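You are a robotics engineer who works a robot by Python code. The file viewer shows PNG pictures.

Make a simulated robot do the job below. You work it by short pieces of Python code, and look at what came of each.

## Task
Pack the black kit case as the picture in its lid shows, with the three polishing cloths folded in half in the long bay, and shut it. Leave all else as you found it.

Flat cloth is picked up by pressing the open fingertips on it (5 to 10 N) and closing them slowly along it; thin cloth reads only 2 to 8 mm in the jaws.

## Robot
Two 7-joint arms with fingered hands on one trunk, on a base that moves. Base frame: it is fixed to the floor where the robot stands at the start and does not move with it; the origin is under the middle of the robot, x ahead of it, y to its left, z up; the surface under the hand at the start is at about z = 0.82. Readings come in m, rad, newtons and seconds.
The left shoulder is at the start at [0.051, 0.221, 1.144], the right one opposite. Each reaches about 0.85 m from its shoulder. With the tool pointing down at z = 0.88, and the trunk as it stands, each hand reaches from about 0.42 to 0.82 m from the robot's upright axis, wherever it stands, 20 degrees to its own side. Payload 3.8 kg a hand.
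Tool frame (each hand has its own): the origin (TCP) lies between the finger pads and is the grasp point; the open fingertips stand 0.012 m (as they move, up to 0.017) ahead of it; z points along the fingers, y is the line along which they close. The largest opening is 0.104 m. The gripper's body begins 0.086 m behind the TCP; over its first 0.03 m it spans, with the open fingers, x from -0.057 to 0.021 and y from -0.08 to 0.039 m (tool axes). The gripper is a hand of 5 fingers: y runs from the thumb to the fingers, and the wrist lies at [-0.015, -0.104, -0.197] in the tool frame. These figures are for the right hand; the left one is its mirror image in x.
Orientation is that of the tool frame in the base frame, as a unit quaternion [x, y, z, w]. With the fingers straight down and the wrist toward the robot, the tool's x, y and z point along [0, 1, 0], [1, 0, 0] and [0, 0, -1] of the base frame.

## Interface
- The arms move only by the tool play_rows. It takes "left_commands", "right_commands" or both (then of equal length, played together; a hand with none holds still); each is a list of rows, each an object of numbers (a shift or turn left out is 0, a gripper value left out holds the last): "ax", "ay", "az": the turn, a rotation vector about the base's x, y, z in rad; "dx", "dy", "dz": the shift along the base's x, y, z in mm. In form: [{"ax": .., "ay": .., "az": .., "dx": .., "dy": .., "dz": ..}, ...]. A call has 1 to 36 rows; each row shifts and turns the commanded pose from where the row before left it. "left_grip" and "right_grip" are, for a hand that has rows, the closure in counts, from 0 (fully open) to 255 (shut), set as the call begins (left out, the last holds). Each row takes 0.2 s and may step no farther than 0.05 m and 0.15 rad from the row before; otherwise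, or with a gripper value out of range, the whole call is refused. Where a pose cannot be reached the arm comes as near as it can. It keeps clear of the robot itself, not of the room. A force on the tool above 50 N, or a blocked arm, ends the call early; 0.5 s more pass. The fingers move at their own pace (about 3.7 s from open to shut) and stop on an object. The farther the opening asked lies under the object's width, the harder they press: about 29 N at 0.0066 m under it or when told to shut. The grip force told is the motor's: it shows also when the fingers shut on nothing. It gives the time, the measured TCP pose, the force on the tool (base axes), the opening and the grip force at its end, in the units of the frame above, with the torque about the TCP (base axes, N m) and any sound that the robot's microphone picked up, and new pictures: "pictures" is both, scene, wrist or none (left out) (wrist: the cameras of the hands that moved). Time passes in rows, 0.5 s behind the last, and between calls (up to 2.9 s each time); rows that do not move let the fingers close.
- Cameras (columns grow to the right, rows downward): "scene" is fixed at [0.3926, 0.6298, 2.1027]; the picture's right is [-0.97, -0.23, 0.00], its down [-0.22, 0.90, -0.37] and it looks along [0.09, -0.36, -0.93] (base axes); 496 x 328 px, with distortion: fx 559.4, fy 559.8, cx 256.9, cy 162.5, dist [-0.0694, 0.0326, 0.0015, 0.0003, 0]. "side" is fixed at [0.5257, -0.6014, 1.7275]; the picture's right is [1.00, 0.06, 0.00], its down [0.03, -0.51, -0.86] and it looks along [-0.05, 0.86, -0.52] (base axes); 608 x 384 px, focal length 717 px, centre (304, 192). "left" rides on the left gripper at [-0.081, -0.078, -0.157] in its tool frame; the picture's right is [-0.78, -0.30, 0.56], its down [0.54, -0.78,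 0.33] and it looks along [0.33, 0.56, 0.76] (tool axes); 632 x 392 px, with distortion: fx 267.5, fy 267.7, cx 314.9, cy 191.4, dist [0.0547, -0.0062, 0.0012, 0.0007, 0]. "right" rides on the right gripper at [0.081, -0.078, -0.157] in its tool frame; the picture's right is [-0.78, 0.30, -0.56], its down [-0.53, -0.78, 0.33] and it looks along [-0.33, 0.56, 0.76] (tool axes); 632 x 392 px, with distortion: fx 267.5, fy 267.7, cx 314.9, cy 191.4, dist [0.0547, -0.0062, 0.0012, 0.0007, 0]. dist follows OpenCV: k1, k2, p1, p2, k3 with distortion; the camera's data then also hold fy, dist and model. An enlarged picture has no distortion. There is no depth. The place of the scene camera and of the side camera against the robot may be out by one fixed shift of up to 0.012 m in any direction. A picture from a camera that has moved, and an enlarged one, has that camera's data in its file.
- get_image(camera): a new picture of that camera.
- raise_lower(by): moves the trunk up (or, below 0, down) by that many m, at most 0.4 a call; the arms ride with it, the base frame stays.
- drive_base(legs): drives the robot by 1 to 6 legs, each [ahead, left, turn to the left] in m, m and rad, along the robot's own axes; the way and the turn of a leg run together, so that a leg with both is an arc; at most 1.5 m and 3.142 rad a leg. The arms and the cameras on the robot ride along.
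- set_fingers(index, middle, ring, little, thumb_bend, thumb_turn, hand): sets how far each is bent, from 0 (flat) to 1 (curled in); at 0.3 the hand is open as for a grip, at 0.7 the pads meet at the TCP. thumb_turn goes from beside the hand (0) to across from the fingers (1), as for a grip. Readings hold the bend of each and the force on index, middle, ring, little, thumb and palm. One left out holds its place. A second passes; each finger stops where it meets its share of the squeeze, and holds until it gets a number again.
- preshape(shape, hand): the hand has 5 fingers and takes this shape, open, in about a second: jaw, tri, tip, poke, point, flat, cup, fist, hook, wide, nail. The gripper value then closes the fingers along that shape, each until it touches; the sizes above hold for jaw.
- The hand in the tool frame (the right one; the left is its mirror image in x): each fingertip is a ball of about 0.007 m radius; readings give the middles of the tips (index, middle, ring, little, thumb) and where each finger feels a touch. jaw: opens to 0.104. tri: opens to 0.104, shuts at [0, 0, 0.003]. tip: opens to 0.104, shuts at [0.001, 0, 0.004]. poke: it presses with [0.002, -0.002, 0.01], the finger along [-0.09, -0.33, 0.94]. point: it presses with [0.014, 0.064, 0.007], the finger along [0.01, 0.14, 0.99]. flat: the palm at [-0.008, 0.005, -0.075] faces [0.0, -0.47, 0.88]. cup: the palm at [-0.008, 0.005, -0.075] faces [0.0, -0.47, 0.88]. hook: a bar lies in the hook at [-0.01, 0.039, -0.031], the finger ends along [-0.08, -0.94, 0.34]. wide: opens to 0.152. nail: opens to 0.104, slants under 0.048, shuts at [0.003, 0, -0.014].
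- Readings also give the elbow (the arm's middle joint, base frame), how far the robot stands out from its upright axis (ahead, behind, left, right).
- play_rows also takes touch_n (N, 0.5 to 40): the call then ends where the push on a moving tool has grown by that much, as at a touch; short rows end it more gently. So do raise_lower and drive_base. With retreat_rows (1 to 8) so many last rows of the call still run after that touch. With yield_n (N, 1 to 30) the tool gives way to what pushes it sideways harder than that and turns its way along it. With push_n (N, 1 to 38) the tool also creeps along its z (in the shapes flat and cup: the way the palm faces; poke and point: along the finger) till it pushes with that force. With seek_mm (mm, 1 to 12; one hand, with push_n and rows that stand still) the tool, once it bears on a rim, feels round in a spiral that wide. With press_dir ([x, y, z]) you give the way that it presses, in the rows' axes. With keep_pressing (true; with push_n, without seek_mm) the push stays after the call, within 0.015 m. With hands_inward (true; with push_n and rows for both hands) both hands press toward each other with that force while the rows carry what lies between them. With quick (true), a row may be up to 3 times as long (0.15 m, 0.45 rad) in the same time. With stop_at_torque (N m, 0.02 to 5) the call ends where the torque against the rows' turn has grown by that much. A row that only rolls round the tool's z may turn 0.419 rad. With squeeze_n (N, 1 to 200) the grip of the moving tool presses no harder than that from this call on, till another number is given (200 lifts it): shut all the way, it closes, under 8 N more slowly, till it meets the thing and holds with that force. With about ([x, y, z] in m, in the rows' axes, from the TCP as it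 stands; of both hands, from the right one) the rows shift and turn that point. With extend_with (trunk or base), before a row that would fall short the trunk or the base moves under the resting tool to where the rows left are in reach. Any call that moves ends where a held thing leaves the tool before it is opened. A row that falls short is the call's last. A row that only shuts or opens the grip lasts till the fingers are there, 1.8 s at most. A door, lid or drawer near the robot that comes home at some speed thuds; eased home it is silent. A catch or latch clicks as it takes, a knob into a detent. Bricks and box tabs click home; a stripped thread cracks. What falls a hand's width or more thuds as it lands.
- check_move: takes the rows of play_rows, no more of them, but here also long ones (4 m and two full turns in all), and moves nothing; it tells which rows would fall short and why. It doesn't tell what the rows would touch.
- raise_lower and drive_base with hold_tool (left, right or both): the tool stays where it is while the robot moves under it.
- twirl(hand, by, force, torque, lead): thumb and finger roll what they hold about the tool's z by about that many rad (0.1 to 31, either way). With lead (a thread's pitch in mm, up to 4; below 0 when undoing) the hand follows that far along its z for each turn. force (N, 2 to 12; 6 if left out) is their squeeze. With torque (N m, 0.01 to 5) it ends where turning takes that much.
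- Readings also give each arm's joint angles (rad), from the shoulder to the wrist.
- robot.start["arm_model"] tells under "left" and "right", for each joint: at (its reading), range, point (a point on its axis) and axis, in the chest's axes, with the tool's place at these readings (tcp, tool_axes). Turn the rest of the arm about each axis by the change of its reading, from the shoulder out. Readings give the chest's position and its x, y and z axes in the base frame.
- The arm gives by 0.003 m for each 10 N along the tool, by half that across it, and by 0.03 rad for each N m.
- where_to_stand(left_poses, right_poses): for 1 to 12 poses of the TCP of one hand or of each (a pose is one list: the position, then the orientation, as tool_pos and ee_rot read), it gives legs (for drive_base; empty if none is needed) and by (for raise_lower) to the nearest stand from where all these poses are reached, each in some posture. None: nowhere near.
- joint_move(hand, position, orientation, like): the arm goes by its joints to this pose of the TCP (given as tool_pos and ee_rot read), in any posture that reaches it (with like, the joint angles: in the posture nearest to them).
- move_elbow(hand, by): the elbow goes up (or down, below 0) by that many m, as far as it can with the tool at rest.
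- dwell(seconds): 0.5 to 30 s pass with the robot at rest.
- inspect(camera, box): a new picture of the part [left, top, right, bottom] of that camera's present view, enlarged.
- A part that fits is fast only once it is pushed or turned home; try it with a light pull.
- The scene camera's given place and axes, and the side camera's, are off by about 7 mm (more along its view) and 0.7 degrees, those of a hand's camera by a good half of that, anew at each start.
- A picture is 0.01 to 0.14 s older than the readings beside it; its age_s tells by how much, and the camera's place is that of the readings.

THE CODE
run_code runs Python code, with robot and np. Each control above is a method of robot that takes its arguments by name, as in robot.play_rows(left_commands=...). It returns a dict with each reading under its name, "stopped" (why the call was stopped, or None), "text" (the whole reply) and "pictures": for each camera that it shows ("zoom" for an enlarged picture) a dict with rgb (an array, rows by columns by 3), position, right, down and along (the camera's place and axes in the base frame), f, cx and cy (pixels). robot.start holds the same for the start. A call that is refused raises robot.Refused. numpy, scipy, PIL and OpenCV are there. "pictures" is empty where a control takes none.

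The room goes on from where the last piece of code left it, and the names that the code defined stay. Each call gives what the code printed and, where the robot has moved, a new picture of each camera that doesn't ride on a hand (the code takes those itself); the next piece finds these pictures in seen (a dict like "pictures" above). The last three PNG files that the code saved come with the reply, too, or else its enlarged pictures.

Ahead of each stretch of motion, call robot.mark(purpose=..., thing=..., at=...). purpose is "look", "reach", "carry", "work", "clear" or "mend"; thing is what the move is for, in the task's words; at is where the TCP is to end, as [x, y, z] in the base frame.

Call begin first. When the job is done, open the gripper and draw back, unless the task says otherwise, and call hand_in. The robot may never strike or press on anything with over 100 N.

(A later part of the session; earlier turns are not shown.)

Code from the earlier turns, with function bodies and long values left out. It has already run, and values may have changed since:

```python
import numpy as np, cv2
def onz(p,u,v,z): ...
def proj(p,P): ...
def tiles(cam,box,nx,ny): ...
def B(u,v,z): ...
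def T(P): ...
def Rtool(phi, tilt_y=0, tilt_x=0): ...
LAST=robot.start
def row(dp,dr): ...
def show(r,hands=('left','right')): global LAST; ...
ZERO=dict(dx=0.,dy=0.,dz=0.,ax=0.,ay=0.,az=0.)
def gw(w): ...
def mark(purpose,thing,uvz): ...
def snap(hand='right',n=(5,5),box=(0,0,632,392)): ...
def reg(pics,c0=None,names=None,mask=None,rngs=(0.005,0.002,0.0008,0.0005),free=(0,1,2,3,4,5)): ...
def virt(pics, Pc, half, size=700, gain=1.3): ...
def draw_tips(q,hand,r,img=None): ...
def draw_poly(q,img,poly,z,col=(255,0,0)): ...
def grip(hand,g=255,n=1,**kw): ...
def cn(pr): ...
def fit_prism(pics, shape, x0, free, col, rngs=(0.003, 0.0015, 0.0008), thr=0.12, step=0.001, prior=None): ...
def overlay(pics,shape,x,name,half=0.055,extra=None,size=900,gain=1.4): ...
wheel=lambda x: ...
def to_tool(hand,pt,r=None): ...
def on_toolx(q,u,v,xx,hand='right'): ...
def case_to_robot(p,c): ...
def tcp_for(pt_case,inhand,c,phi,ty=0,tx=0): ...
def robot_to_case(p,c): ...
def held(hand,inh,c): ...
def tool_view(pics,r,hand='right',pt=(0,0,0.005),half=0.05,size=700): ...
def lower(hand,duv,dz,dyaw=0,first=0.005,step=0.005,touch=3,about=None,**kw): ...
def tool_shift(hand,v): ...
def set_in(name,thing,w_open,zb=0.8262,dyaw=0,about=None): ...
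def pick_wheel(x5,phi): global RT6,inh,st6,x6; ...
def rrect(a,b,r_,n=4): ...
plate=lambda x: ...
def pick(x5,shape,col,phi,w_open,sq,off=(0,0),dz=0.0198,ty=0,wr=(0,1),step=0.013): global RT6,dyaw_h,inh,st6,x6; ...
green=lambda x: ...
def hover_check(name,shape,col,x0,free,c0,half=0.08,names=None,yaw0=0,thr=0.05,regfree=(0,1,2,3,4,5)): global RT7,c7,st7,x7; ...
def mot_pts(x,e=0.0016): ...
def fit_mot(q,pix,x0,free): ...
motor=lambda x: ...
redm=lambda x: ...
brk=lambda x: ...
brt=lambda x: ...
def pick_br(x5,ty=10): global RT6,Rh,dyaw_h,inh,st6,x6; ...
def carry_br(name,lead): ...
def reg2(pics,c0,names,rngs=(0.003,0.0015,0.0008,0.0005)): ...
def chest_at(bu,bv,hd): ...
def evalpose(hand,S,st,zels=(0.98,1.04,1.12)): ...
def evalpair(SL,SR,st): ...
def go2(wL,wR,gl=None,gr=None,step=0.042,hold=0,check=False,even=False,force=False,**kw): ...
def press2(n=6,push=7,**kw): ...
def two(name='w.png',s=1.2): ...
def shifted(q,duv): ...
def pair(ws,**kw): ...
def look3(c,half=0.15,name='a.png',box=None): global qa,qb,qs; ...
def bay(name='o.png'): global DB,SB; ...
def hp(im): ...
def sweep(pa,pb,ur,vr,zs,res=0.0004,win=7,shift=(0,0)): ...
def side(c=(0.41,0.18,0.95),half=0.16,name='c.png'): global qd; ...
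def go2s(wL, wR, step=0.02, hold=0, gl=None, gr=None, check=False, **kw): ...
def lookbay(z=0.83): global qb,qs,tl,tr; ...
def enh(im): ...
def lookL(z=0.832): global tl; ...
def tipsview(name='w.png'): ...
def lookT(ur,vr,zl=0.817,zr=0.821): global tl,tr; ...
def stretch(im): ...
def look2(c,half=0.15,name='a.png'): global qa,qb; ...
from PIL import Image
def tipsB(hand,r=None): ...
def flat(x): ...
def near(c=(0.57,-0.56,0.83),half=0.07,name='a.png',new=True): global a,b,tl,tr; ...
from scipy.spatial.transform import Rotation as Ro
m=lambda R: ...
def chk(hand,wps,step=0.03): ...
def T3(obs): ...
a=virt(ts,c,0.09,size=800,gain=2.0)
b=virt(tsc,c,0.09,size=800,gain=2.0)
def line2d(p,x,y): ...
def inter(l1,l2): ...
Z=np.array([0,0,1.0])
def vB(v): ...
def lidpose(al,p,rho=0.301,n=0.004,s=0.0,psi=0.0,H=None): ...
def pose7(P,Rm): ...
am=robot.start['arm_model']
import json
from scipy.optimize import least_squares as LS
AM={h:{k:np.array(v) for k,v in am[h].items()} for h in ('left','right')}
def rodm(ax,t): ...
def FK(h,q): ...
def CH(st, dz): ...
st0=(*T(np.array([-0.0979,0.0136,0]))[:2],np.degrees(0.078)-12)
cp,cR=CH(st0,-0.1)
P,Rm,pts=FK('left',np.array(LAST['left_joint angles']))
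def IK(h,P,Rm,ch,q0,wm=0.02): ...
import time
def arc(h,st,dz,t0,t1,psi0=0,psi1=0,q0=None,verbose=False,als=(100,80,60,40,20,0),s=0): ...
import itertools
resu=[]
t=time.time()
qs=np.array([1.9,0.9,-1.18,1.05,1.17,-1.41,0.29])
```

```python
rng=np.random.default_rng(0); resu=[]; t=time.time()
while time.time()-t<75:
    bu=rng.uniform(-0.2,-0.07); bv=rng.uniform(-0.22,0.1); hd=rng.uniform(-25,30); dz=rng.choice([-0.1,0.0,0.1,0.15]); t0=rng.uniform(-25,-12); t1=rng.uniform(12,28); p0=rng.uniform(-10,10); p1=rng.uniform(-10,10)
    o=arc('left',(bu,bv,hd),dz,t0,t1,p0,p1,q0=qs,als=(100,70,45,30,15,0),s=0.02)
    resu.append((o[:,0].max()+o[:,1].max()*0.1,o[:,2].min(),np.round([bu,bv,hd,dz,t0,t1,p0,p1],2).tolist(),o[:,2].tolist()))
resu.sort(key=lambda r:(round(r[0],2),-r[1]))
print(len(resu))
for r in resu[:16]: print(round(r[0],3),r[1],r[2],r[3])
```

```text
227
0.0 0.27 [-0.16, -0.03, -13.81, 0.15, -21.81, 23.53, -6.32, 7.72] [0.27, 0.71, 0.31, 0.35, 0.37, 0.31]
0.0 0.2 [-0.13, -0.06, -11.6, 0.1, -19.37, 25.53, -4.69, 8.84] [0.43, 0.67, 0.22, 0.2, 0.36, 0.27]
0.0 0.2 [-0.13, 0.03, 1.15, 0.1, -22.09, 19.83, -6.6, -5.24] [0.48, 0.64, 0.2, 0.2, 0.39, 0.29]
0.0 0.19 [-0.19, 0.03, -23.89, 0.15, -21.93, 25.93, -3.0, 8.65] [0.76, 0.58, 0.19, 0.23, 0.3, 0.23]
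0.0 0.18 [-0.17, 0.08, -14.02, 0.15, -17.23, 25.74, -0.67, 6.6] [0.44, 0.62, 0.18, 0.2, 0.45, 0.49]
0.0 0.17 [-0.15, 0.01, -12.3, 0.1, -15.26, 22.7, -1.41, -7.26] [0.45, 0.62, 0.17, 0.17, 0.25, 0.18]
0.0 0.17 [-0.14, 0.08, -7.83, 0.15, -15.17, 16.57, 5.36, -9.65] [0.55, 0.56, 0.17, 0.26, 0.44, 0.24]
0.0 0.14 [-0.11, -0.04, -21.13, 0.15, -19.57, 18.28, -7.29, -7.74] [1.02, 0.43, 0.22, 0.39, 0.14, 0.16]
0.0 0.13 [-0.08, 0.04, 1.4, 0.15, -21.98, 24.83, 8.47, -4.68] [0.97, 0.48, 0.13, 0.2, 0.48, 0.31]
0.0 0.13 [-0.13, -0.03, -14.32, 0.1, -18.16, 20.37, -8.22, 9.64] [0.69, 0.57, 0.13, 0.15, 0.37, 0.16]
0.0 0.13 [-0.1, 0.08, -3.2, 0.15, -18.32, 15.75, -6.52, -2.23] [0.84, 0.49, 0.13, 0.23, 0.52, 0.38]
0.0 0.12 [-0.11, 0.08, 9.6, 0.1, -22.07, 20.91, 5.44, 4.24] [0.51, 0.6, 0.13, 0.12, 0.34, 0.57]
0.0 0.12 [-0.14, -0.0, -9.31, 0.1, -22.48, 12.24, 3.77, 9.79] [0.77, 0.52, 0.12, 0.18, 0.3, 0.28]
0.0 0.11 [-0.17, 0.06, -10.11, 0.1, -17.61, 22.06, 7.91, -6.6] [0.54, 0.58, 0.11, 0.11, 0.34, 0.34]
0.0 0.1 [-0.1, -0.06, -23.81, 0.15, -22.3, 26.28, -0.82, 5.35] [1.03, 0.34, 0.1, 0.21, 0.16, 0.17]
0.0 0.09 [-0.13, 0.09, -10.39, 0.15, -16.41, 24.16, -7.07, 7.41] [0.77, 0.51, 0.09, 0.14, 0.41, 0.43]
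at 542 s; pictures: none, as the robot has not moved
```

```python
def CH(st,dz,PX=[None]):
    if PX[0] is not None: pitch,x,z=PX[0]
    elif dz<=0:
        k=dz/-0.1; pitch=np.radians(8.28+k*(16.2-8.28)); x=0.0119+k*0.035; z=1.1496-k*0.1037
    else:
        pitch=np.radians(max(0,8.28-79*dz)); x=max(-0.025,0.0119-0.35*dz); z=1.1496+dz
    yaw=np.radians(12+st[2]); Rz=Ro.from_euler('z',yaw).as_matrix()
    return B(st[0],st[1],0)+Rz@np.array([x,0,z]), Rz@Ro.from_euler('y',pitch).as_matrix()
for dz in (0.1,0.15,0.2):
    for stt in (st0,(-0.14,0.03,-7.5),(-0.12,-0.03,-7.5)):
        o=arc('left',stt,dz,-18,22,-5,5,q0=qs,als=(100,85,70,55,45,35,25,12,0),s=0.02)
        print(dz,np.round(stt,2),o[:,0].max(),o[:,1].max(),o[:,2])
arc('left',st0,0.18,-18,22,-5,5,q0=qs,als=(100,85,70,55,45,35,25,12,0),s=0.02,verbose=True)
```

```text
0.1 [-0.09  0.03 -7.53] 0.01 0.04 [0.91 0.83 0.39 0.07 0.   0.   0.04 0.3  0.3 ]
0.1 [-0.14  0.03 -7.5 ] 0.0 0.0 [0.59 1.04 0.57 0.23 0.09 0.05 0.13 0.36 0.38]
0.1 [-0.12 -0.03 -7.5 ] 0.0 0.0 [0.57 1.08 0.61 0.28 0.16 0.13 0.2  0.39 0.33]
0.15 [-0.09  0.03 -7.53] 0.0 0.0 [1.02 0.81 0.39 0.11 0.03 0.06 0.19 0.37 0.42]
0.15 [-0.14  0.03 -7.5 ] 0.0 0.0 [0.65 1.04 0.57 0.26 0.16 0.17 0.27 0.46 0.44]
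0.15 [-0.12 -0.03 -7.5 ] 0.0 0.0 [0.63 1.06 0.61 0.32 0.22 0.23 0.34 0.35 0.3 ]
0.2 [-0.09  0.03 -7.53] 0.0 0.0 [1.1  0.8  0.41 0.17 0.13 0.2  0.36 0.38 0.37]
0.2 [-0.14  0.03 -7.5 ] 0.0 0.0 [0.68 1.03 0.59 0.32 0.25 0.29 0.43 0.48 0.36]
0.2 [-0.12 -0.03 -7.5 ] 0.0 0.0 [0.66 1.05 0.62 0.37 0.31 0.36 0.37 0.32 0.21]
100 [ 1.43  1.02 -1.27  1.13  1.26 -0.93  0.35] 0.0 0.0 1.08 elb [0.16 0.46 1.31] wr [0.48 0.42 1.35]
85 [ 1.34  1.39 -1.3   1.71  1.02 -0.79  0.72] 0.0 0.0 0.8 elb [0.07 0.52 1.32] wr [0.37 0.41 1.33]
70 [ 1.3   1.69 -1.44  2.12  0.58 -0.66  1.17] 0.0 0.0 0.4 elb [-0.02  0.54  1.34] wr [0.27 0.4  1.29]
55 [ 1.4   1.91 -1.81  2.37 -0.14 -0.65  1.69] 0.0 0.0 0.14 elb [-0.08  0.54  1.33] wr [0.19 0.38 1.23]
45 [ 1.28  1.95 -1.97  2.43 -0.69 -0.79  2.07] 0.0 0.0 0.09 elb [-0.09  0.54  1.34] wr [0.14 0.38 1.17]
35 [ 0.97  1.82 -1.98  2.38 -1.04 -1.11  2.34] 0.0 0.0 0.14 elb [-0.06  0.54  1.35] wr [0.09 0.37 1.11]
25 [ 0.73  1.61 -1.97  2.22 -1.2  -1.44  2.43] 0.0 0.0 0.29 elb [-0.01  0.54  1.31] wr [0.06 0.36 1.04]
12 [-0.08  1.31 -1.28  1.91 -1.39 -1.62  2.48] 0.0 0.0 0.39 elb [-0.01  0.52  1.23] wr [0.04 0.36 0.95]
0 [-0.31  0.96 -0.94  1.51 -1.67 -1.58  2.59] 0.0 0.0 0.41 elb [-0.06  0.48  1.15] wr [0.03 0.35 0.86]
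at 542 s; pictures: none, as the robot has not moved
```

```python
mark('reach','lid of the kit case',(0.49,0.26,1.255))
r=robot.raise_lower(by=0.28); show(r)
print(r['chest position'],r['chest axes'],r['trunk travel left (down, up)'],r['stands out'])
two('w.png')
lookbay(0.84)
```

```text
t 546.5 stopped None base [-0.0979, 0.0136, 0.078]
left uvz [0.4905 0.2599 1.2542] phi -89.9 zax [ 0.18 -0.   -0.98] F [0.3, 0.0, 0.1] w 0.0216 gf 0.1 elb [0.19 0.41 1.29] q [ 1.24  0.74 -0.54  1.18  1.54 -1.77 -1.16] ff [0.0, 0.0, 0.0, 0.0, 0.0, 0.0]
right uvz [0.3055 0.1898 1.2536] phi 90.0 zax [-0. -0. -1.] F [0.7, -0.3, 0.5] w 0.0238 gf 0.1 elb [ 0.18 -0.17  1.31] q [ 1.44 -0.08 -1.05  1.33  1.52 -1.44 -0.36] ff [0.0, 0.1, 0.1, 0.1, 0.1, 0.1]
[-0.1288, 0.012, 1.3362] [[0.9969, 0.0784, -0.0085], [-0.0784, 0.9969, -0.0001], [0.0084, 0.0008, 1.0]] [-0.406, 0.051] [0.61, 0.37, 0.48, 0.34]
at 547 s; pictures: scene, side, w.png, b.png
```

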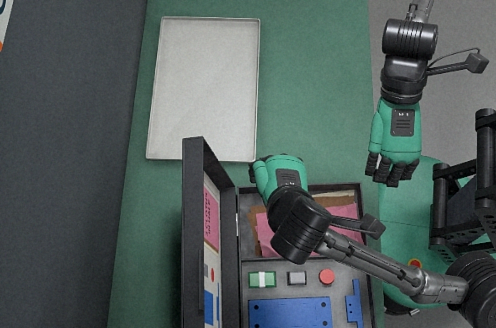

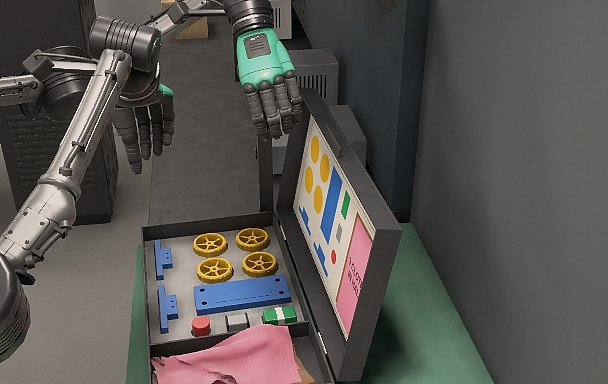

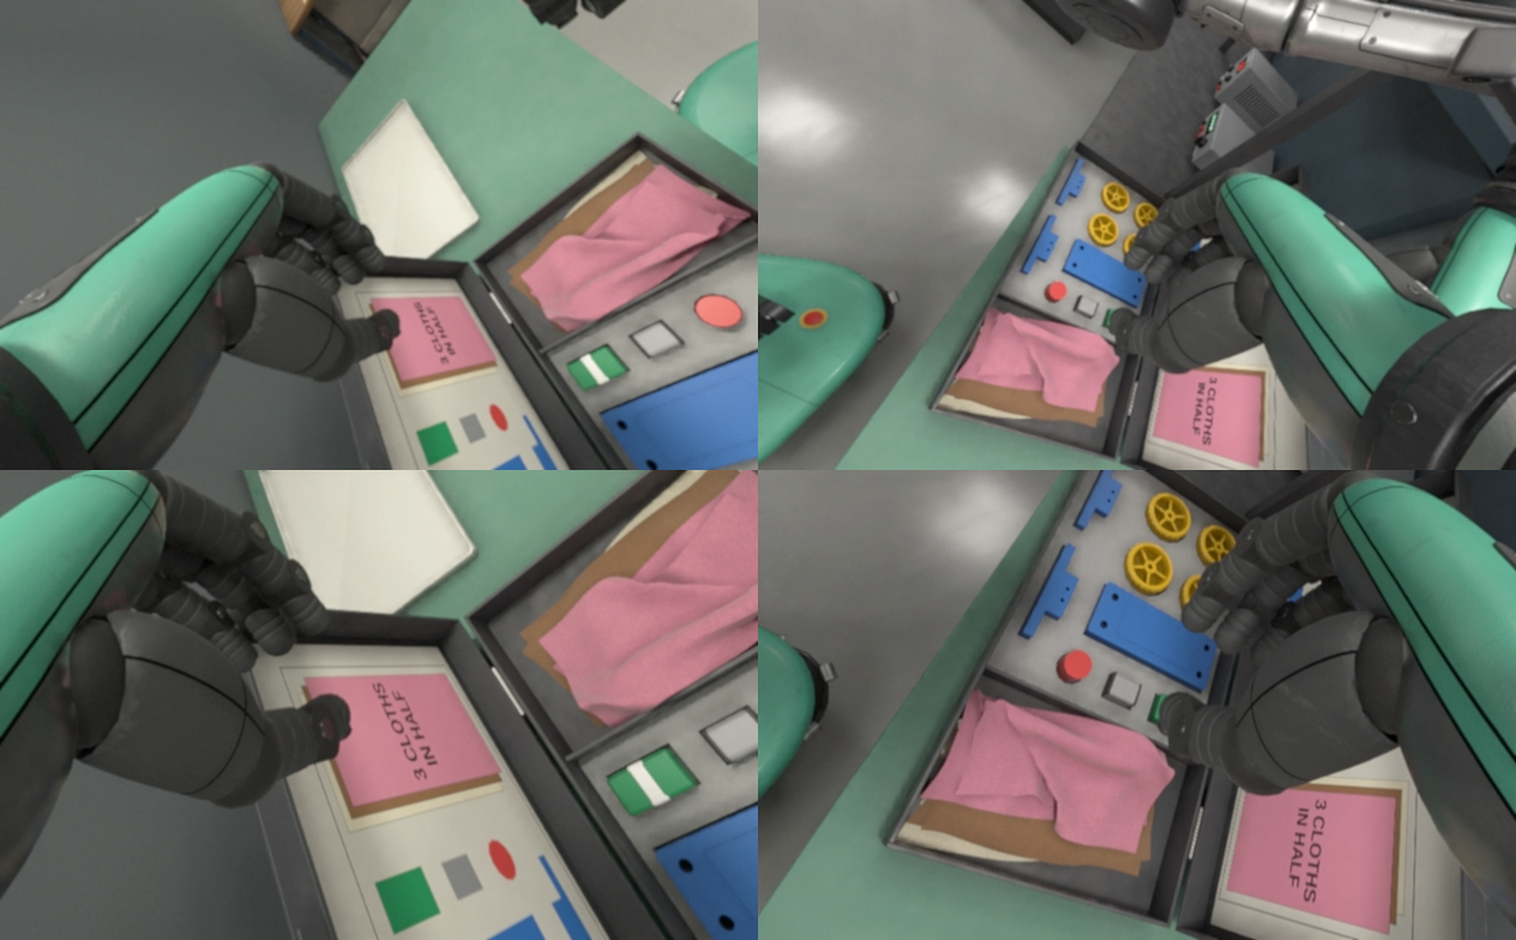

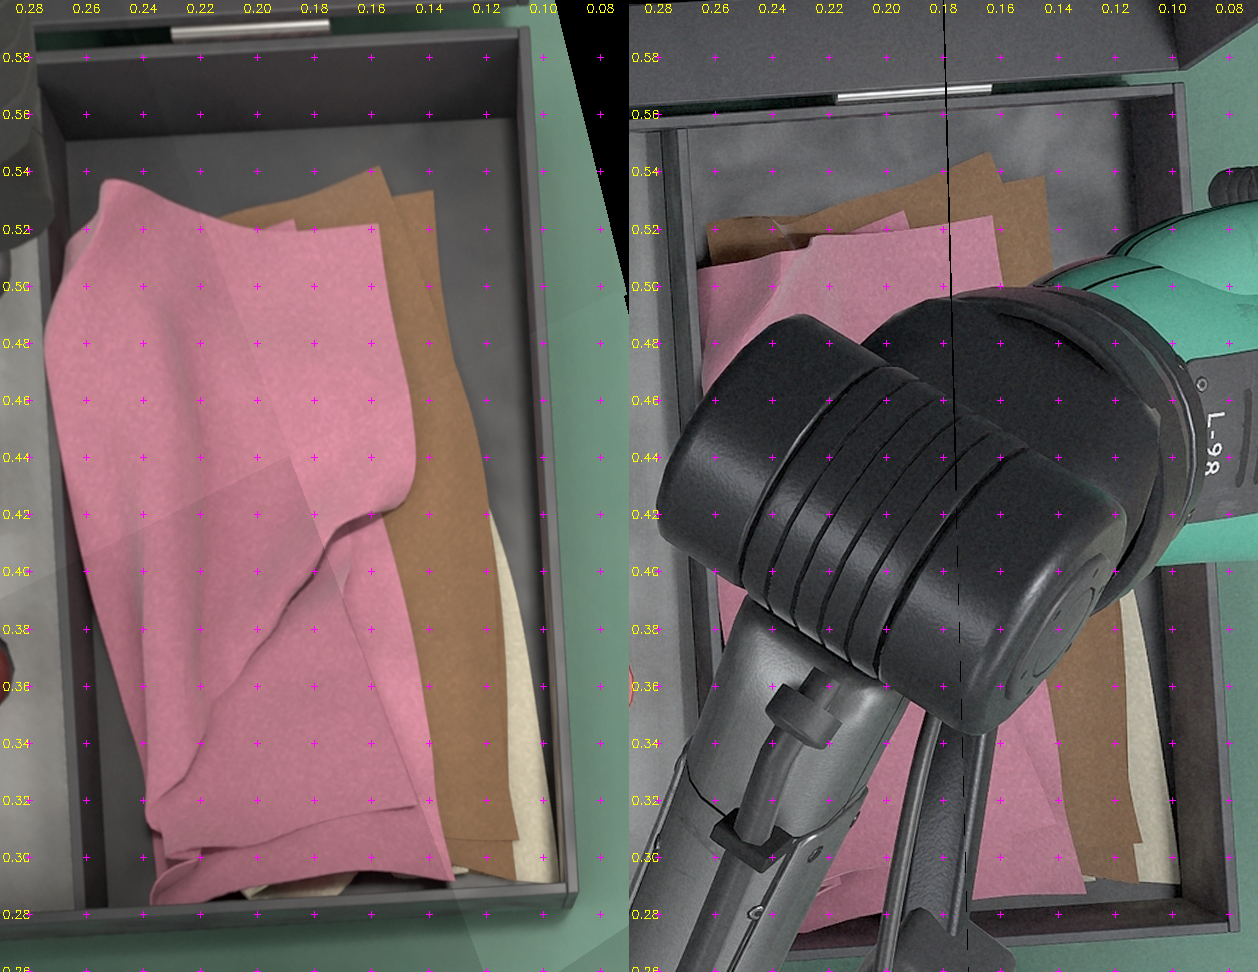

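```python
tl=flat(snap('left')); tr=flat(snap('right'))
aL=virt(tl,B(0.56,0.24,0.87),0.16,size=800,gain=2.0); aR=virt(tr,B(0.56,0.24,0.87),0.16,size=800,gain=2.0)
Image.fromarray(np.hstack([aL['rgb'],aR['rgb']]).astype(np.uint8)).save('a.png')
aT=virt(tl,B(0.61,0.35,1.17),0.09,size=800,gain=2.2)
Image.fromarray(aT['rgb'].astype(np.uint8)).save('c.png')
CH.__defaults__[0][0]=(np.radians(0.49),-0.031,1.3362)
cp,cR=CH(st0,0.18); print(cp)
for stt in (st0,(-0.14,0.03,-7.5),(-0.14,-0.01,-7.5)):
    o=arc('left',stt,0.18,-18,22,-5,5,q0=qs,als=(100,85,70,55,45,35,25,12,0),s=0.02); print(stt,o[:,0].max(),o[:,2])
def rows_from(poses,hand='left',P0=None,R0=None):
    P0=np.array(LAST[hand+'_tool_pos']) if P0 is None else P0; R0=Ro.from_quat(LAST[hand+'_ee_rot']).as_matrix() if R0 is None else R0
    rows=[]
    for P,Rm in poses:
        rows.append(row(P-P0,Ro.from_matrix(Rm@R0.T).as_rotvec())); P0,R0=P,Rm
    return rows
def sched(al,t0=-18,t1=22,p0=-5,p1=5,s=0.02,**kw):
    return lidpose(al,al+t1+(t0-t1)*al/100,psi=p1+(p0-p1)*al/100,s=s,**kw)
for kw in (dict(),dict(p0=0,p1=0),dict(p0=0,p1=0,s=0.0)):
    poses=[sched(100,rho=0.36,**kw)]+[sched(al,**kw) for al in np.arange(100,-1,-4)]
    print(kw,robot.check_move(left_commands=rows_from(poses))['text'])
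```

```text
[-0.12880575  0.01118445  1.3362    ]
(np.float64(-0.09293305111671805), np.float64(0.03365736190103839), np.float64(-7.530929197979579)) 0.0 [1.06 0.83 0.42 0.17 0.11 0.17 0.32 0.39 0.4 ]
(-0.14, 0.03, -7.5) 0.0 [0.6  1.06 0.6  0.32 0.24 0.27 0.4  0.48 0.39]
(-0.14, -0.01, -7.5) 0.0 [0.36 1.14 0.67 0.39 0.31 0.33 0.46 0.39 0.29]
{} every row is in reach
left fingertips at the last pose, as now bent (base frame): [[0.182, 0.413, 0.895], [0.176, 0.429, 0.895], [0.167, 0.444, 0.897], [0.152, 0.454, 0.905], [0.166, 0.415, 0.861]]
{'p0': 0, 'p1': 0} every row is in reach
left fingertips at the last pose, as now bent (base frame): [[0.182, 0.413, 0.895], [0.177, 0.429, 0.895], [0.169, 0.445, 0.896], [0.155, 0.456, 0.904], [0.166, 0.415, 0.861]]
{'p0': 0, 'p1': 0, 's': 0.0} every row is in reach
left fingertips at the last pose, as now bent (base frame): [[0.187, 0.394, 0.895], [0.183, 0.41, 0.895], [0.174, 0.425, 0.896], [0.161, 0.437, 0.904], [0.171, 0.395, 0.861]]
at 547 s; pictures: scene, side, a.png, c.png
```

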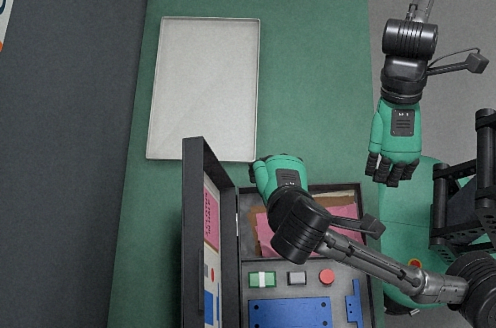

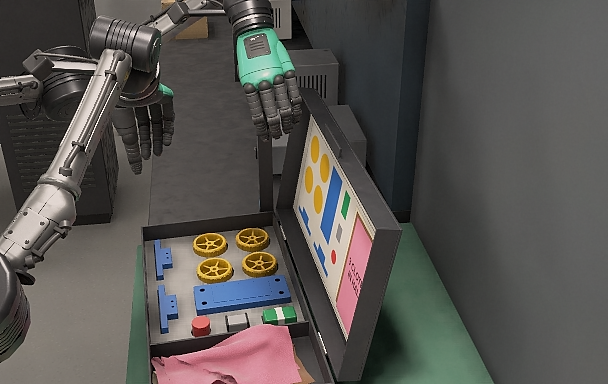

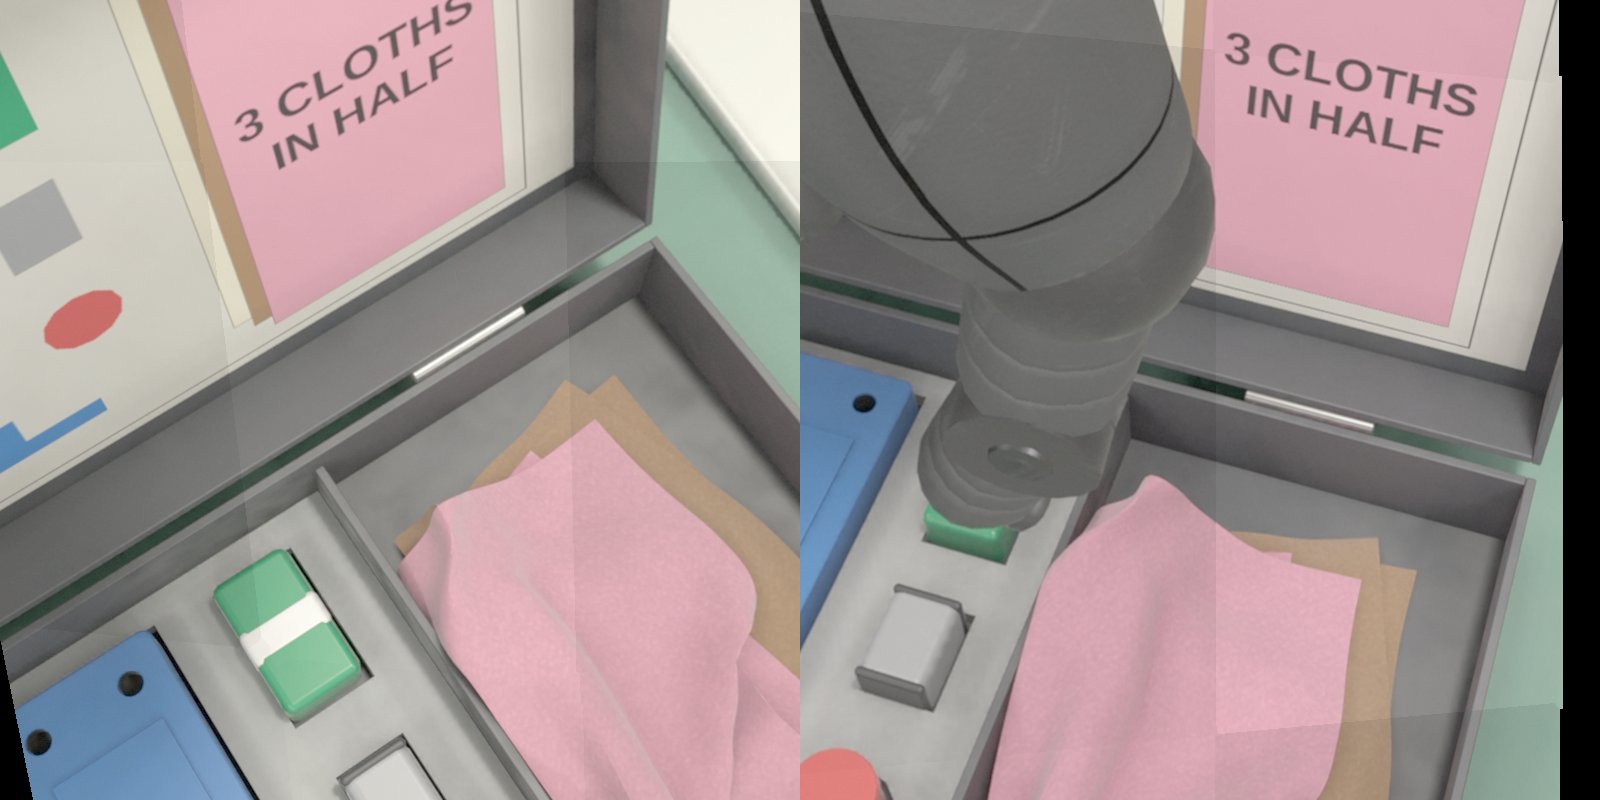

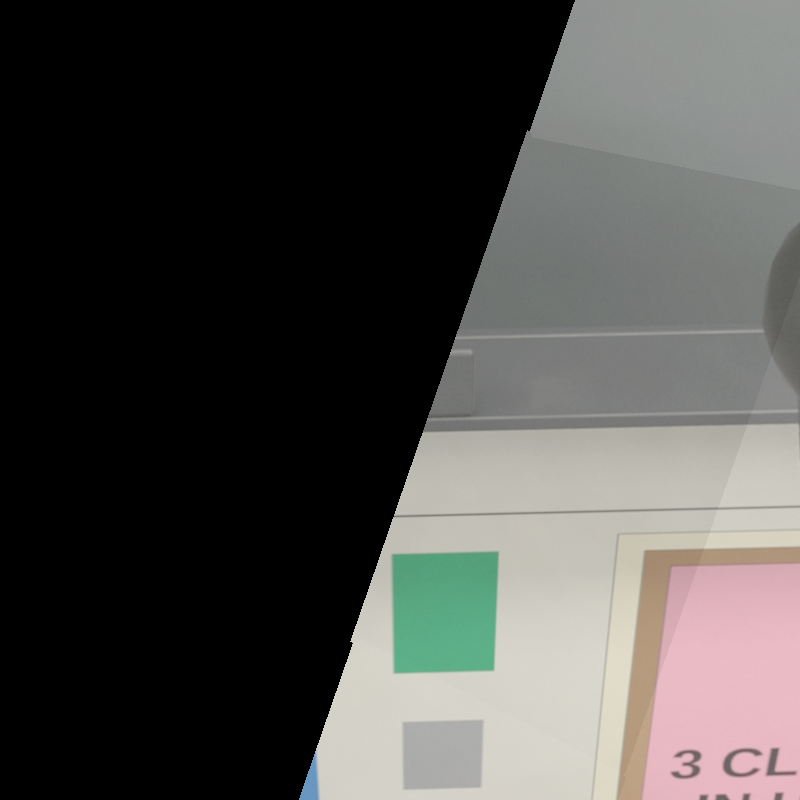

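```python
print('pinA',T3([(aL,523,310),(aR,573,427)]),'pinB',T3([(aL,415,377),(aR,446,396)]),'baseBR',T3([(aL,654,238),(aR,735,481)]))
for z in (0.872,0.876,0.88):
    print(z,'L',[np.round(T(onz(aL,x,y,z))[:2],4) for x,y in ((523,310),(415,377),(654,238))],'R',[np.round(T(onz(aR,x,y,z))[:2],4) for x,y in ((573,427),(446,396),(735,481))])
print('tab top R end L+side',T3([(aT,472,352),(a,425,383)]),'L+scene',T3([(aT,472,352),(b,452,223)]))
for z in (1.172,1.176,1.18,1.184): print(z,np.round(T(onz(aT,472,352,z)),4),np.round(T(onz(aT,472,414,z-0.017)),4))
print(T(aT['position']))
```

```text
pinA (array([0.5742, 0.1732, 0.8635]), [0.0022, 0.0022]) pinB (array([0.5711, 0.2264, 0.8614]), [0.0027, 0.0027]) baseBR (array([0.5768, 0.1059, 0.8586]), [0.0013, 0.0013])
0.872 L [array([0.5692, 0.1773]), array([0.565 , 0.2303]), array([0.5709, 0.1126])] R [array([0.571 , 0.1712]), array([0.5671, 0.223 ]), array([0.5696, 0.1054])]
0.876 L [array([0.5678, 0.1785]), array([0.5636, 0.2311]), array([0.5694, 0.1143])] R [array([0.5685, 0.1708]), array([0.5645, 0.2222]), array([0.567 , 0.1055])]
0.88 L [array([0.5664, 0.1797]), array([0.5622, 0.232 ]), array([0.568, 0.116])] R [array([0.5659, 0.1704]), array([0.562 , 0.2214]), array([0.5645, 0.1055])]
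tab top R end L+side (array([0.6118, 0.3336, 1.1801]), [0.0028, 0.0028]) L+scene (array([0.6155, 0.329 , 1.1826]), [0.0055, 0.0055])
1.172 [0.6245 0.3341 1.172 ] [0.6213 0.3334 1.155 ]
1.176 [0.6202 0.3341 1.176 ] [0.6173 0.3335 1.159 ]
1.18 [0.6158 0.3342 1.18  ] [0.6133 0.3336 1.163 ]
1.184 [0.6115 0.3343 1.184 ] [0.6093 0.3337 1.167 ]
[0.38294797 0.33898835 1.3943    ]
at 547 s; pictures: none, as the robot has not moved
```

```python
from scipy.spatial.transform import Slerp
Hh=np.array([0.5545,0.378,0.874]); fA=np.array([0.9975,0.07,0.0]); fA/=np.linalg.norm(fA); aA=np.array([-fA[1],fA[0],0])
def sched(al,t0=-16,t1=20,p0=0,p1=0,s=0.0,**kw):
    return lidpose(al,al+t1+(t0-t1)*al/100,psi=p1+(p0-p1)*al/100,s=s,**kw)
def now(hand): return np.array(LAST[hand+'_tool_pos']),Ro.from_quat(LAST[hand+'_ee_rot']).as_matrix()
def interp(p0,p1,n,lift=0.0):
    sl=Slerp([0,1],Ro.from_matrix([p0[1],p1[1]])); out=[]
    for i in range(1,n+1):
        x=i/n; e=0.45*x+0.55*(3*x*x-2*x**3)
        out.append((p0[0]+(p1[0]-p0[0])*e+np.array([0,0,lift*np.sin(np.pi*e)]),sl(e).as_matrix()))
    return out
AL0=100.6
pre=sched(AL0,rho=0.345); print(np.round(T(pre[0]),4))
n=16
LL=rows_from(interp(now('left'),pre,n,0.012),'left')
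RR=rows_from(interp(now('right'),(B(0.27,-0.10,1.15),m(Rtool(70,0,0))),n),'right')
print(robot.check_move(left_commands=LL,right_commands=RR)['text'])
mark('reach','lid of the kit case',tuple(T(sched(AL0)[0])))
r=robot.play_rows(left_commands=LL,right_commands=RR,left_grip=gw(0.034)); show(r)
tl=flat(snap('left')); tr=flat(snap('right'))
ts=flat(tiles('side',(280,90,400,230),2,2))
c=B(0.615,0.38,1.19)
aT=virt(tl,c,0.08,size=800,gain=2.2); sT=virt(ts,c,0.08,size=800,gain=2.0)
Image.fromarray(np.hstack([aT['rgb'],sT['rgb']]).astype(np.uint8)).save('a.png')
print(tipsB('left',r))
```

```text
[0.6213 0.3827 1.2164]
every row is in reach
left fingertips at the last pose, as now bent (base frame): [[0.547, 0.503, 1.215], [0.542, 0.519, 1.215], [0.537, 0.535, 1.219], [0.535, 0.55, 1.231], [0.51, 0.498, 1.213]]
right fingertips at the last pose, as now bent (base frame): [[0.281, -0.022, 1.148], [0.298, -0.024, 1.148], [0.314, -0.026, 1.152], [0.329, -0.026, 1.164], [0.281, -0.061, 1.148]]
t 550.8 stopped None base [-0.0979, 0.0136, 0.078]
left uvz [0.6208 0.3819 1.2175] phi 4.0 zax [ 0.1   0.01 -1.  ] F [0.4, -0.2, 0.2] w 0.0326 gf 0.0 elb [0.19 0.4  1.28] q [ 1.25  0.73 -0.61  0.99  0.77 -1.27  0.18] ff [0.0, 0.0, 0.0, 0.1, 0.1, 0.0]
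right uvz [ 0.2689 -0.0994  1.1515] phi 70.3 zax [ 0.01  0.   -1.  ] F [0.2, 0.4, 0.5] w 0.0238 gf 0.1 elb [ 0.03 -0.43  1.25] q [ 1.    0.93 -0.89  2.1   1.58 -1.28 -0.33] ff [0.0, 0.1, 0.0, 0.0, 0.1, 0.1]
extra {"left joints allow a turn about the tool's z of": [0.698, -1.222], "right joints allow a turn about the tool's z of": [2.967, -2.967]}
[[0.6448 0.3774 1.215 ]
 [0.644  0.395  1.2154]
 [0.6435 0.411  1.2196]
 [0.6427 0.427  1.2311]
 [0.5958 0.38   1.2121]]
at 551 s; pictures: scene, side, a.png
```

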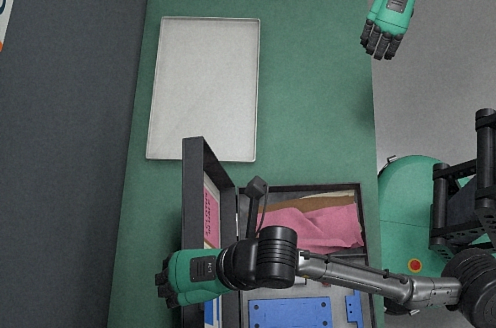

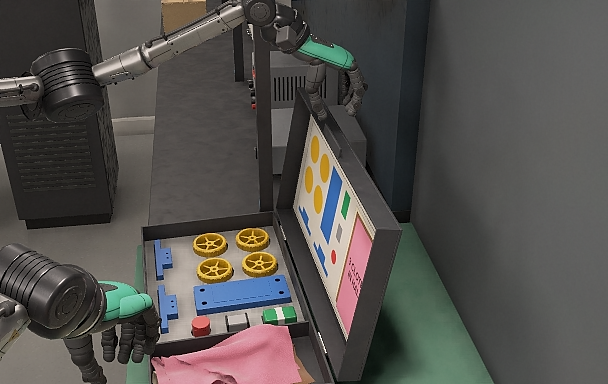

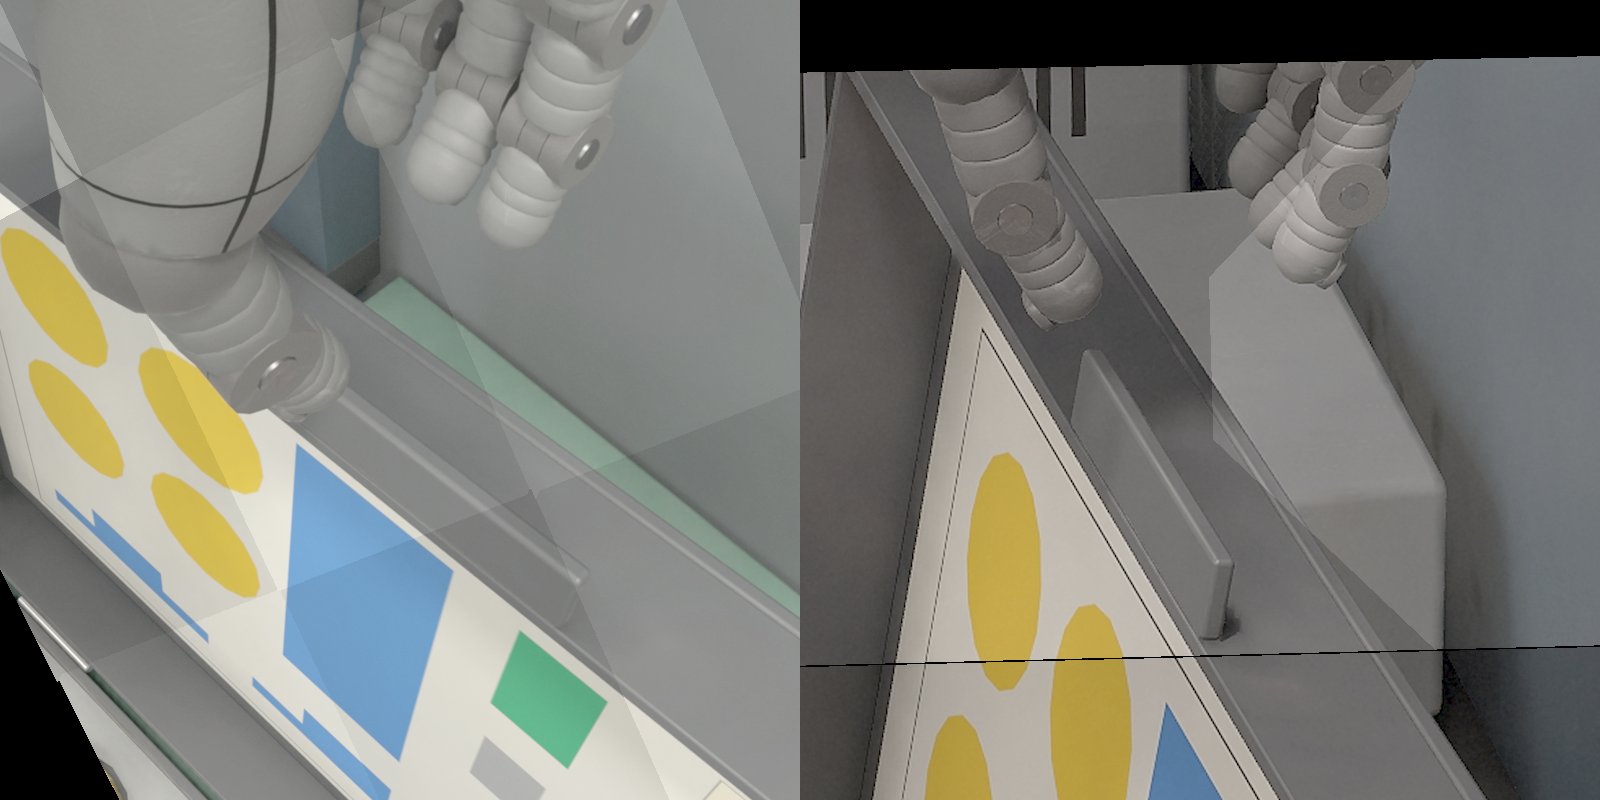

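```python
tp=tipsB('left')
for k,(x,y) in ((4,(268,288)),(0,(505,250))):
    print(k,np.round(proj(sT,B(*tp[k]))[0]),(x,y),'L',np.round(proj(aT,B(*tp[k]))[0]))
# shift side cam so that the tips agree
sc=dict(sT); e=np.mean([np.array(xy)-proj(sT,B(*tp[k]))[0] for k,xy in ((4,(268,288)),(0,(505,250)))],0); print('err px',e)
sc['cx']=sT['cx']+e[0]; sc['cy']=sT['cy']+e[1]
F_=T3([(aT,578,581),(sc,416,563)]); K_=T3([(aT,590,572),(sc,433,562)]); B_=T3([(aT,565,628),(sc,402,637)])
print(F_,K_,B_)
print('left end',np.round(T(onz(sc,292,353,F_[0][2])),4))
def lidc(P,H=None):
    d=np.array(P)-(Hh if H is None else H); al=np.radians(AL0); er=-np.cos(al)*fA+np.sin(al)*Z; nn=np.sin(al)*fA+np.cos(al)*Z
    return np.round([d@er,d@nn,d@aA],4)
print(lidc(F_[0]),lidc(K_[0]),lidc(B_[0]))
print('left pin',[np.round(T(onz(aT,x,y,0.874)),4) for x,y in ((20,599),(90,670))])
```

```text
4 [305. 308.] (268, 288) L [321. 394.]
0 [549. 279.] (505, 250) L [523. 245.]
err px [-40.73016707 -24.71510818]
(array([0.6176, 0.333 , 1.1722]), [0.0013, 0.0013]) (array([0.6208, 0.3327, 1.1722]), [0.0012, 0.0012]) (array([0.6143, 0.3309, 1.1572]), [0.0012, 0.0012])
left end [0.6109 0.4289 1.1722]
[ 0.3041  0.0039 -0.0493] [ 0.3047  0.007  -0.0498] [ 0.2887  0.0033 -0.0512]
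left pin [array([0.541 , 0.5754, 0.874 ]), array([0.5454, 0.5213, 0.874 ])]
at 551 s; pictures: none, as the robot has not moved
```

```python
def sched(al,t0=-15,t1=4,rf=0.2975,n=0.0055,s=0.0,H=None,psi=0):
    th=t1+(t0-t1)*al/100
    return lidpose(al,al+th,rho=rf+0.0095*np.sin(np.radians(th)),n=n,s=s,H=H,psi=psi)
for t1 in (4,10):
    poses=[sched(al,t1=t1) for al in np.linspace(AL0,0,26)]
    print(t1,robot.check_move(left_commands=rows_from(poses))['text'])
arc('left',st0,0.18,-15,4,0,0,q0=np.array(LAST['left_joint angles']),als=(100,85,70,55,45,35,25,12,0),verbose=True)
```

```text
4 every row is in reach
left fingertips at the last pose, as now bent (base frame): [[0.181, 0.398, 0.904], [0.176, 0.414, 0.904], [0.167, 0.43, 0.904], [0.152, 0.441, 0.907], [0.175, 0.403, 0.855]]
10 every row is in reach
left fingertips at the last pose, as now bent (base frame): [[0.182, 0.399, 0.903], [0.177, 0.415, 0.903], [0.169, 0.43, 0.904], [0.154, 0.442, 0.908], [0.171, 0.402, 0.855]]
100 [ 1.12  0.78 -0.6   1.09  0.78 -1.22  0.23] 0.0 0.0 0.79 elb [0.18 0.42 1.26] wr [0.49 0.39 1.36]
85 [ 0.64  1.14 -0.4   1.74  0.76 -1.06  0.59] 0.0 0.0 0.78 elb [0.08 0.5  1.24] wr [0.37 0.38 1.34]
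70 [ 0.58  1.69 -0.79  2.16  0.34 -0.7   1.44] 0.0 0.0 0.36 elb [-0.01  0.54  1.36] wr [0.27 0.37 1.28]
55 [ 0.57  1.85 -1.17  2.38 -0.5  -0.87  2.15] 0.0 0.0 0.14 elb [-0.04  0.54  1.39] wr [0.17 0.37 1.2 ]
45 [ 0.46  1.8  -1.35  2.38 -0.91 -1.15  2.36] 0.0 0.0 0.13 elb [-0.03  0.54  1.37] wr [0.12 0.36 1.14]
35 [ 0.37  1.63 -1.5   2.26 -1.19 -1.42  2.44] 0.0 0.0 0.25 elb [-0.01  0.54  1.33] wr [0.08 0.36 1.07]
25 [-0.23  1.4  -1.02  2.04 -1.44 -1.57  2.47] 0.0 0.0 0.44 elb [-0.02  0.53  1.26] wr [0.06 0.36 0.99]
12 [-0.42  0.98 -0.76  1.62 -1.83 -1.57  2.62] 0.0 0.0 0.38 elb [-0.08  0.49  1.16] wr [0.04 0.36 0.89]
0 [-0.26  0.61 -0.71  1.04 -2.11 -1.72  2.88] 0.0 0.0 0.12 elb [-0.08  0.41  1.09] wr [0.05 0.36 0.79]
at 551 s; pictures: scene, side
```

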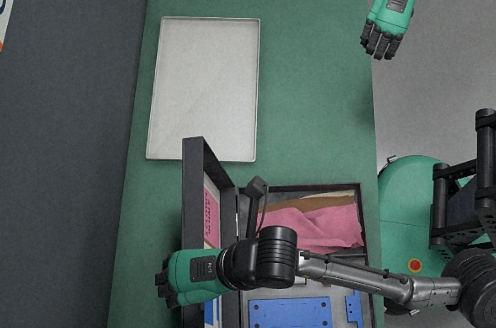

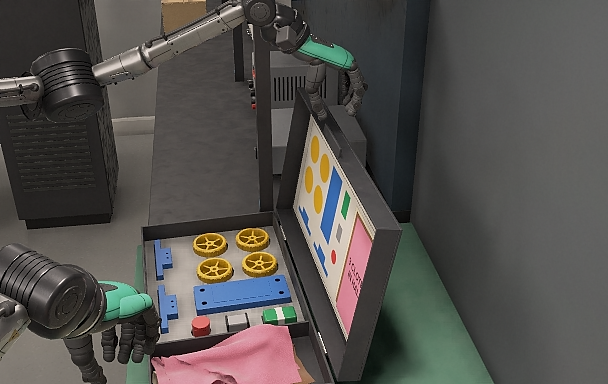

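```python
import functools
S=functools.partial(sched,t1=7)
tgt=S(AL0); mid=S(AL0,rf=0.312)
r=robot.play_rows(left_commands=rows_from(interp(now('left'),mid,3)),left_grip=gw(0.022))
r=robot.play_rows(left_commands=rows_from(interp(mid,tgt,3),P0=mid[0],R0=mid[1]),touch_n=3); show(r,('left',))
tp=tipsB('left',r); print([lidc(q).tolist() for q in tp])
def tabview(c,half=0.05):
    global aT,sT,tl,ts
    tl=flat(snap('left'))
    uv=proj(seen['side'],B(*c))[0]; x,y=uv; box=(int(max(0,x-50)),int(max(0,y-50)),int(min(608,x+50)),int(min(384,y+50)))
    aT=virt(tl,B(*c),half,size=800,gain=2.2)
    try:
        ts=flat(tiles('side',box,1,1)); sT=virt(ts,B(*c),half,size=800,gain=2.0); im=np.hstack([aT['rgb'],sT['rgb']])
    except Exception as e: print(e); im=aT['rgb']
    Image.fromarray(im.astype(np.uint8)).save('a.png')
tabview((0.613,0.38,1.17))
```

```text
t 553.0 stopped None base [-0.0979, 0.0136, 0.078]
left uvz [0.6143 0.3829 1.167 ] phi 4.0 zax [ 0.09  0.01 -1.  ] F [0.2, -0.2, 0.2] w 0.0226 gf 0.1 elb [0.18 0.41 1.26] q [ 1.13  0.77 -0.63  1.06  0.8  -1.19  0.23] ff [0.1, 0.1, 0.0, 0.1, 0.1, 0.0]
extra {"left joints allow a turn about the tool's z of": [0.698, -1.222]}
[[0.2996, 0.023, -0.0053], [0.301, 0.0236, 0.0115], [0.3043, 0.0231, 0.0289], [0.3155, 0.0224, 0.0433], [0.2912, -0.0123, 0.0008]]
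at 553 s; pictures: scene, side, a.png
```

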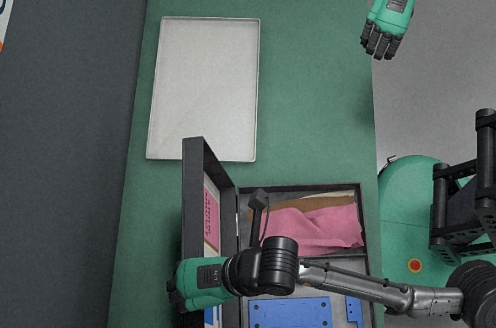

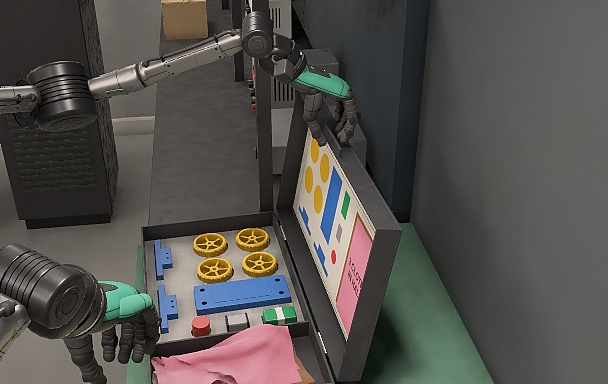

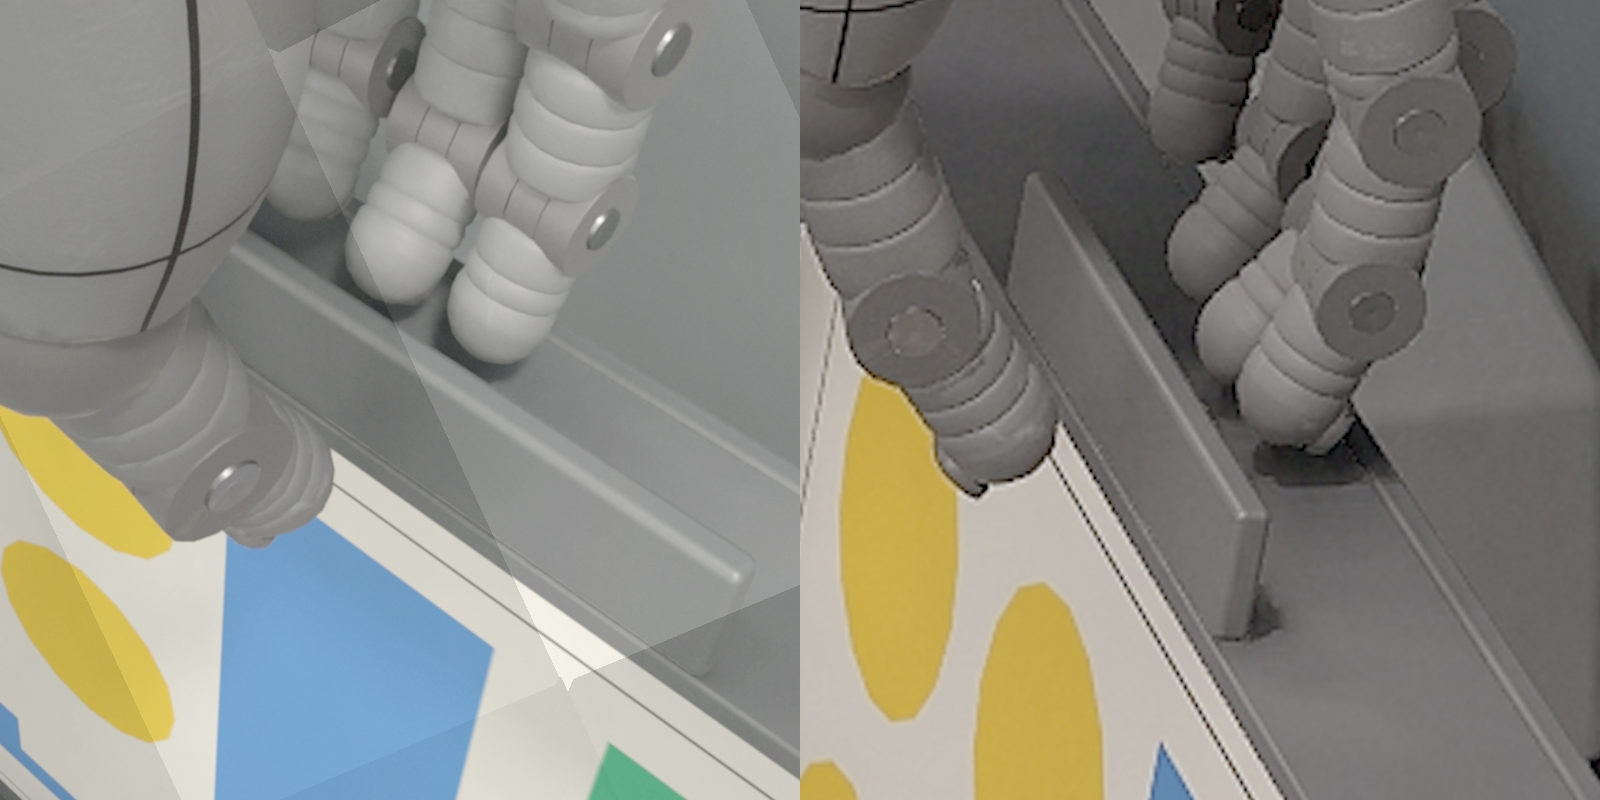

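```python
r=robot.play_rows(left_commands=[ZERO]*5,left_grip=255,squeeze_n=10); show(r,('left',))
tp=tipsB('left',r); print([lidc(q).tolist() for q in tp]); print(lidc(T(np.array(r['left_tool_pos']))), lidc(T(S(AL0)[0])))
tabview((0.613,0.38,1.17))
```

```text
t 555.5 stopped None base [-0.0979, 0.0136, 0.078]
left uvz [0.6145 0.383  1.167 ] phi 3.8 zax [ 0.08  0.01 -1.  ] F [0.9, -0.2, 0.2] w 0.0016 gf 10.2 elb [0.18 0.41 1.26] q [ 1.13  0.77 -0.63  1.05  0.8  -1.19  0.22] ff [3.3, 3.2, 2.6, 2.2, 8.9, 0.0]
extra {'left_mean force': [0.66, -0.09, 0.37], 'left_touch': [[-0.005, 0.0005, 0.0023], [0.011, 0.0008, 0.0027], [0.0281, 0.0007, -0.0016], [0.0444, 0.0022, -0.0063], [-0.0007, -0.0051, 0.0049]], 'right_mean force': [0.31, 0.35, 0.55], "left joints allow a turn about the tool's z of": [0.698, -1.222]}
[[0.2977, 0.0114, -0.0043], [0.2974, 0.0126, 0.0117], [0.2994, 0.012, 0.0291], [0.3117, 0.0062, 0.0438], [0.2932, -0.0041, 0.001]]
[0.2991 0.0052 0.0008] [0.2989 0.0045 0.    ]
at 555 s; pictures: scene, side, a.png
```

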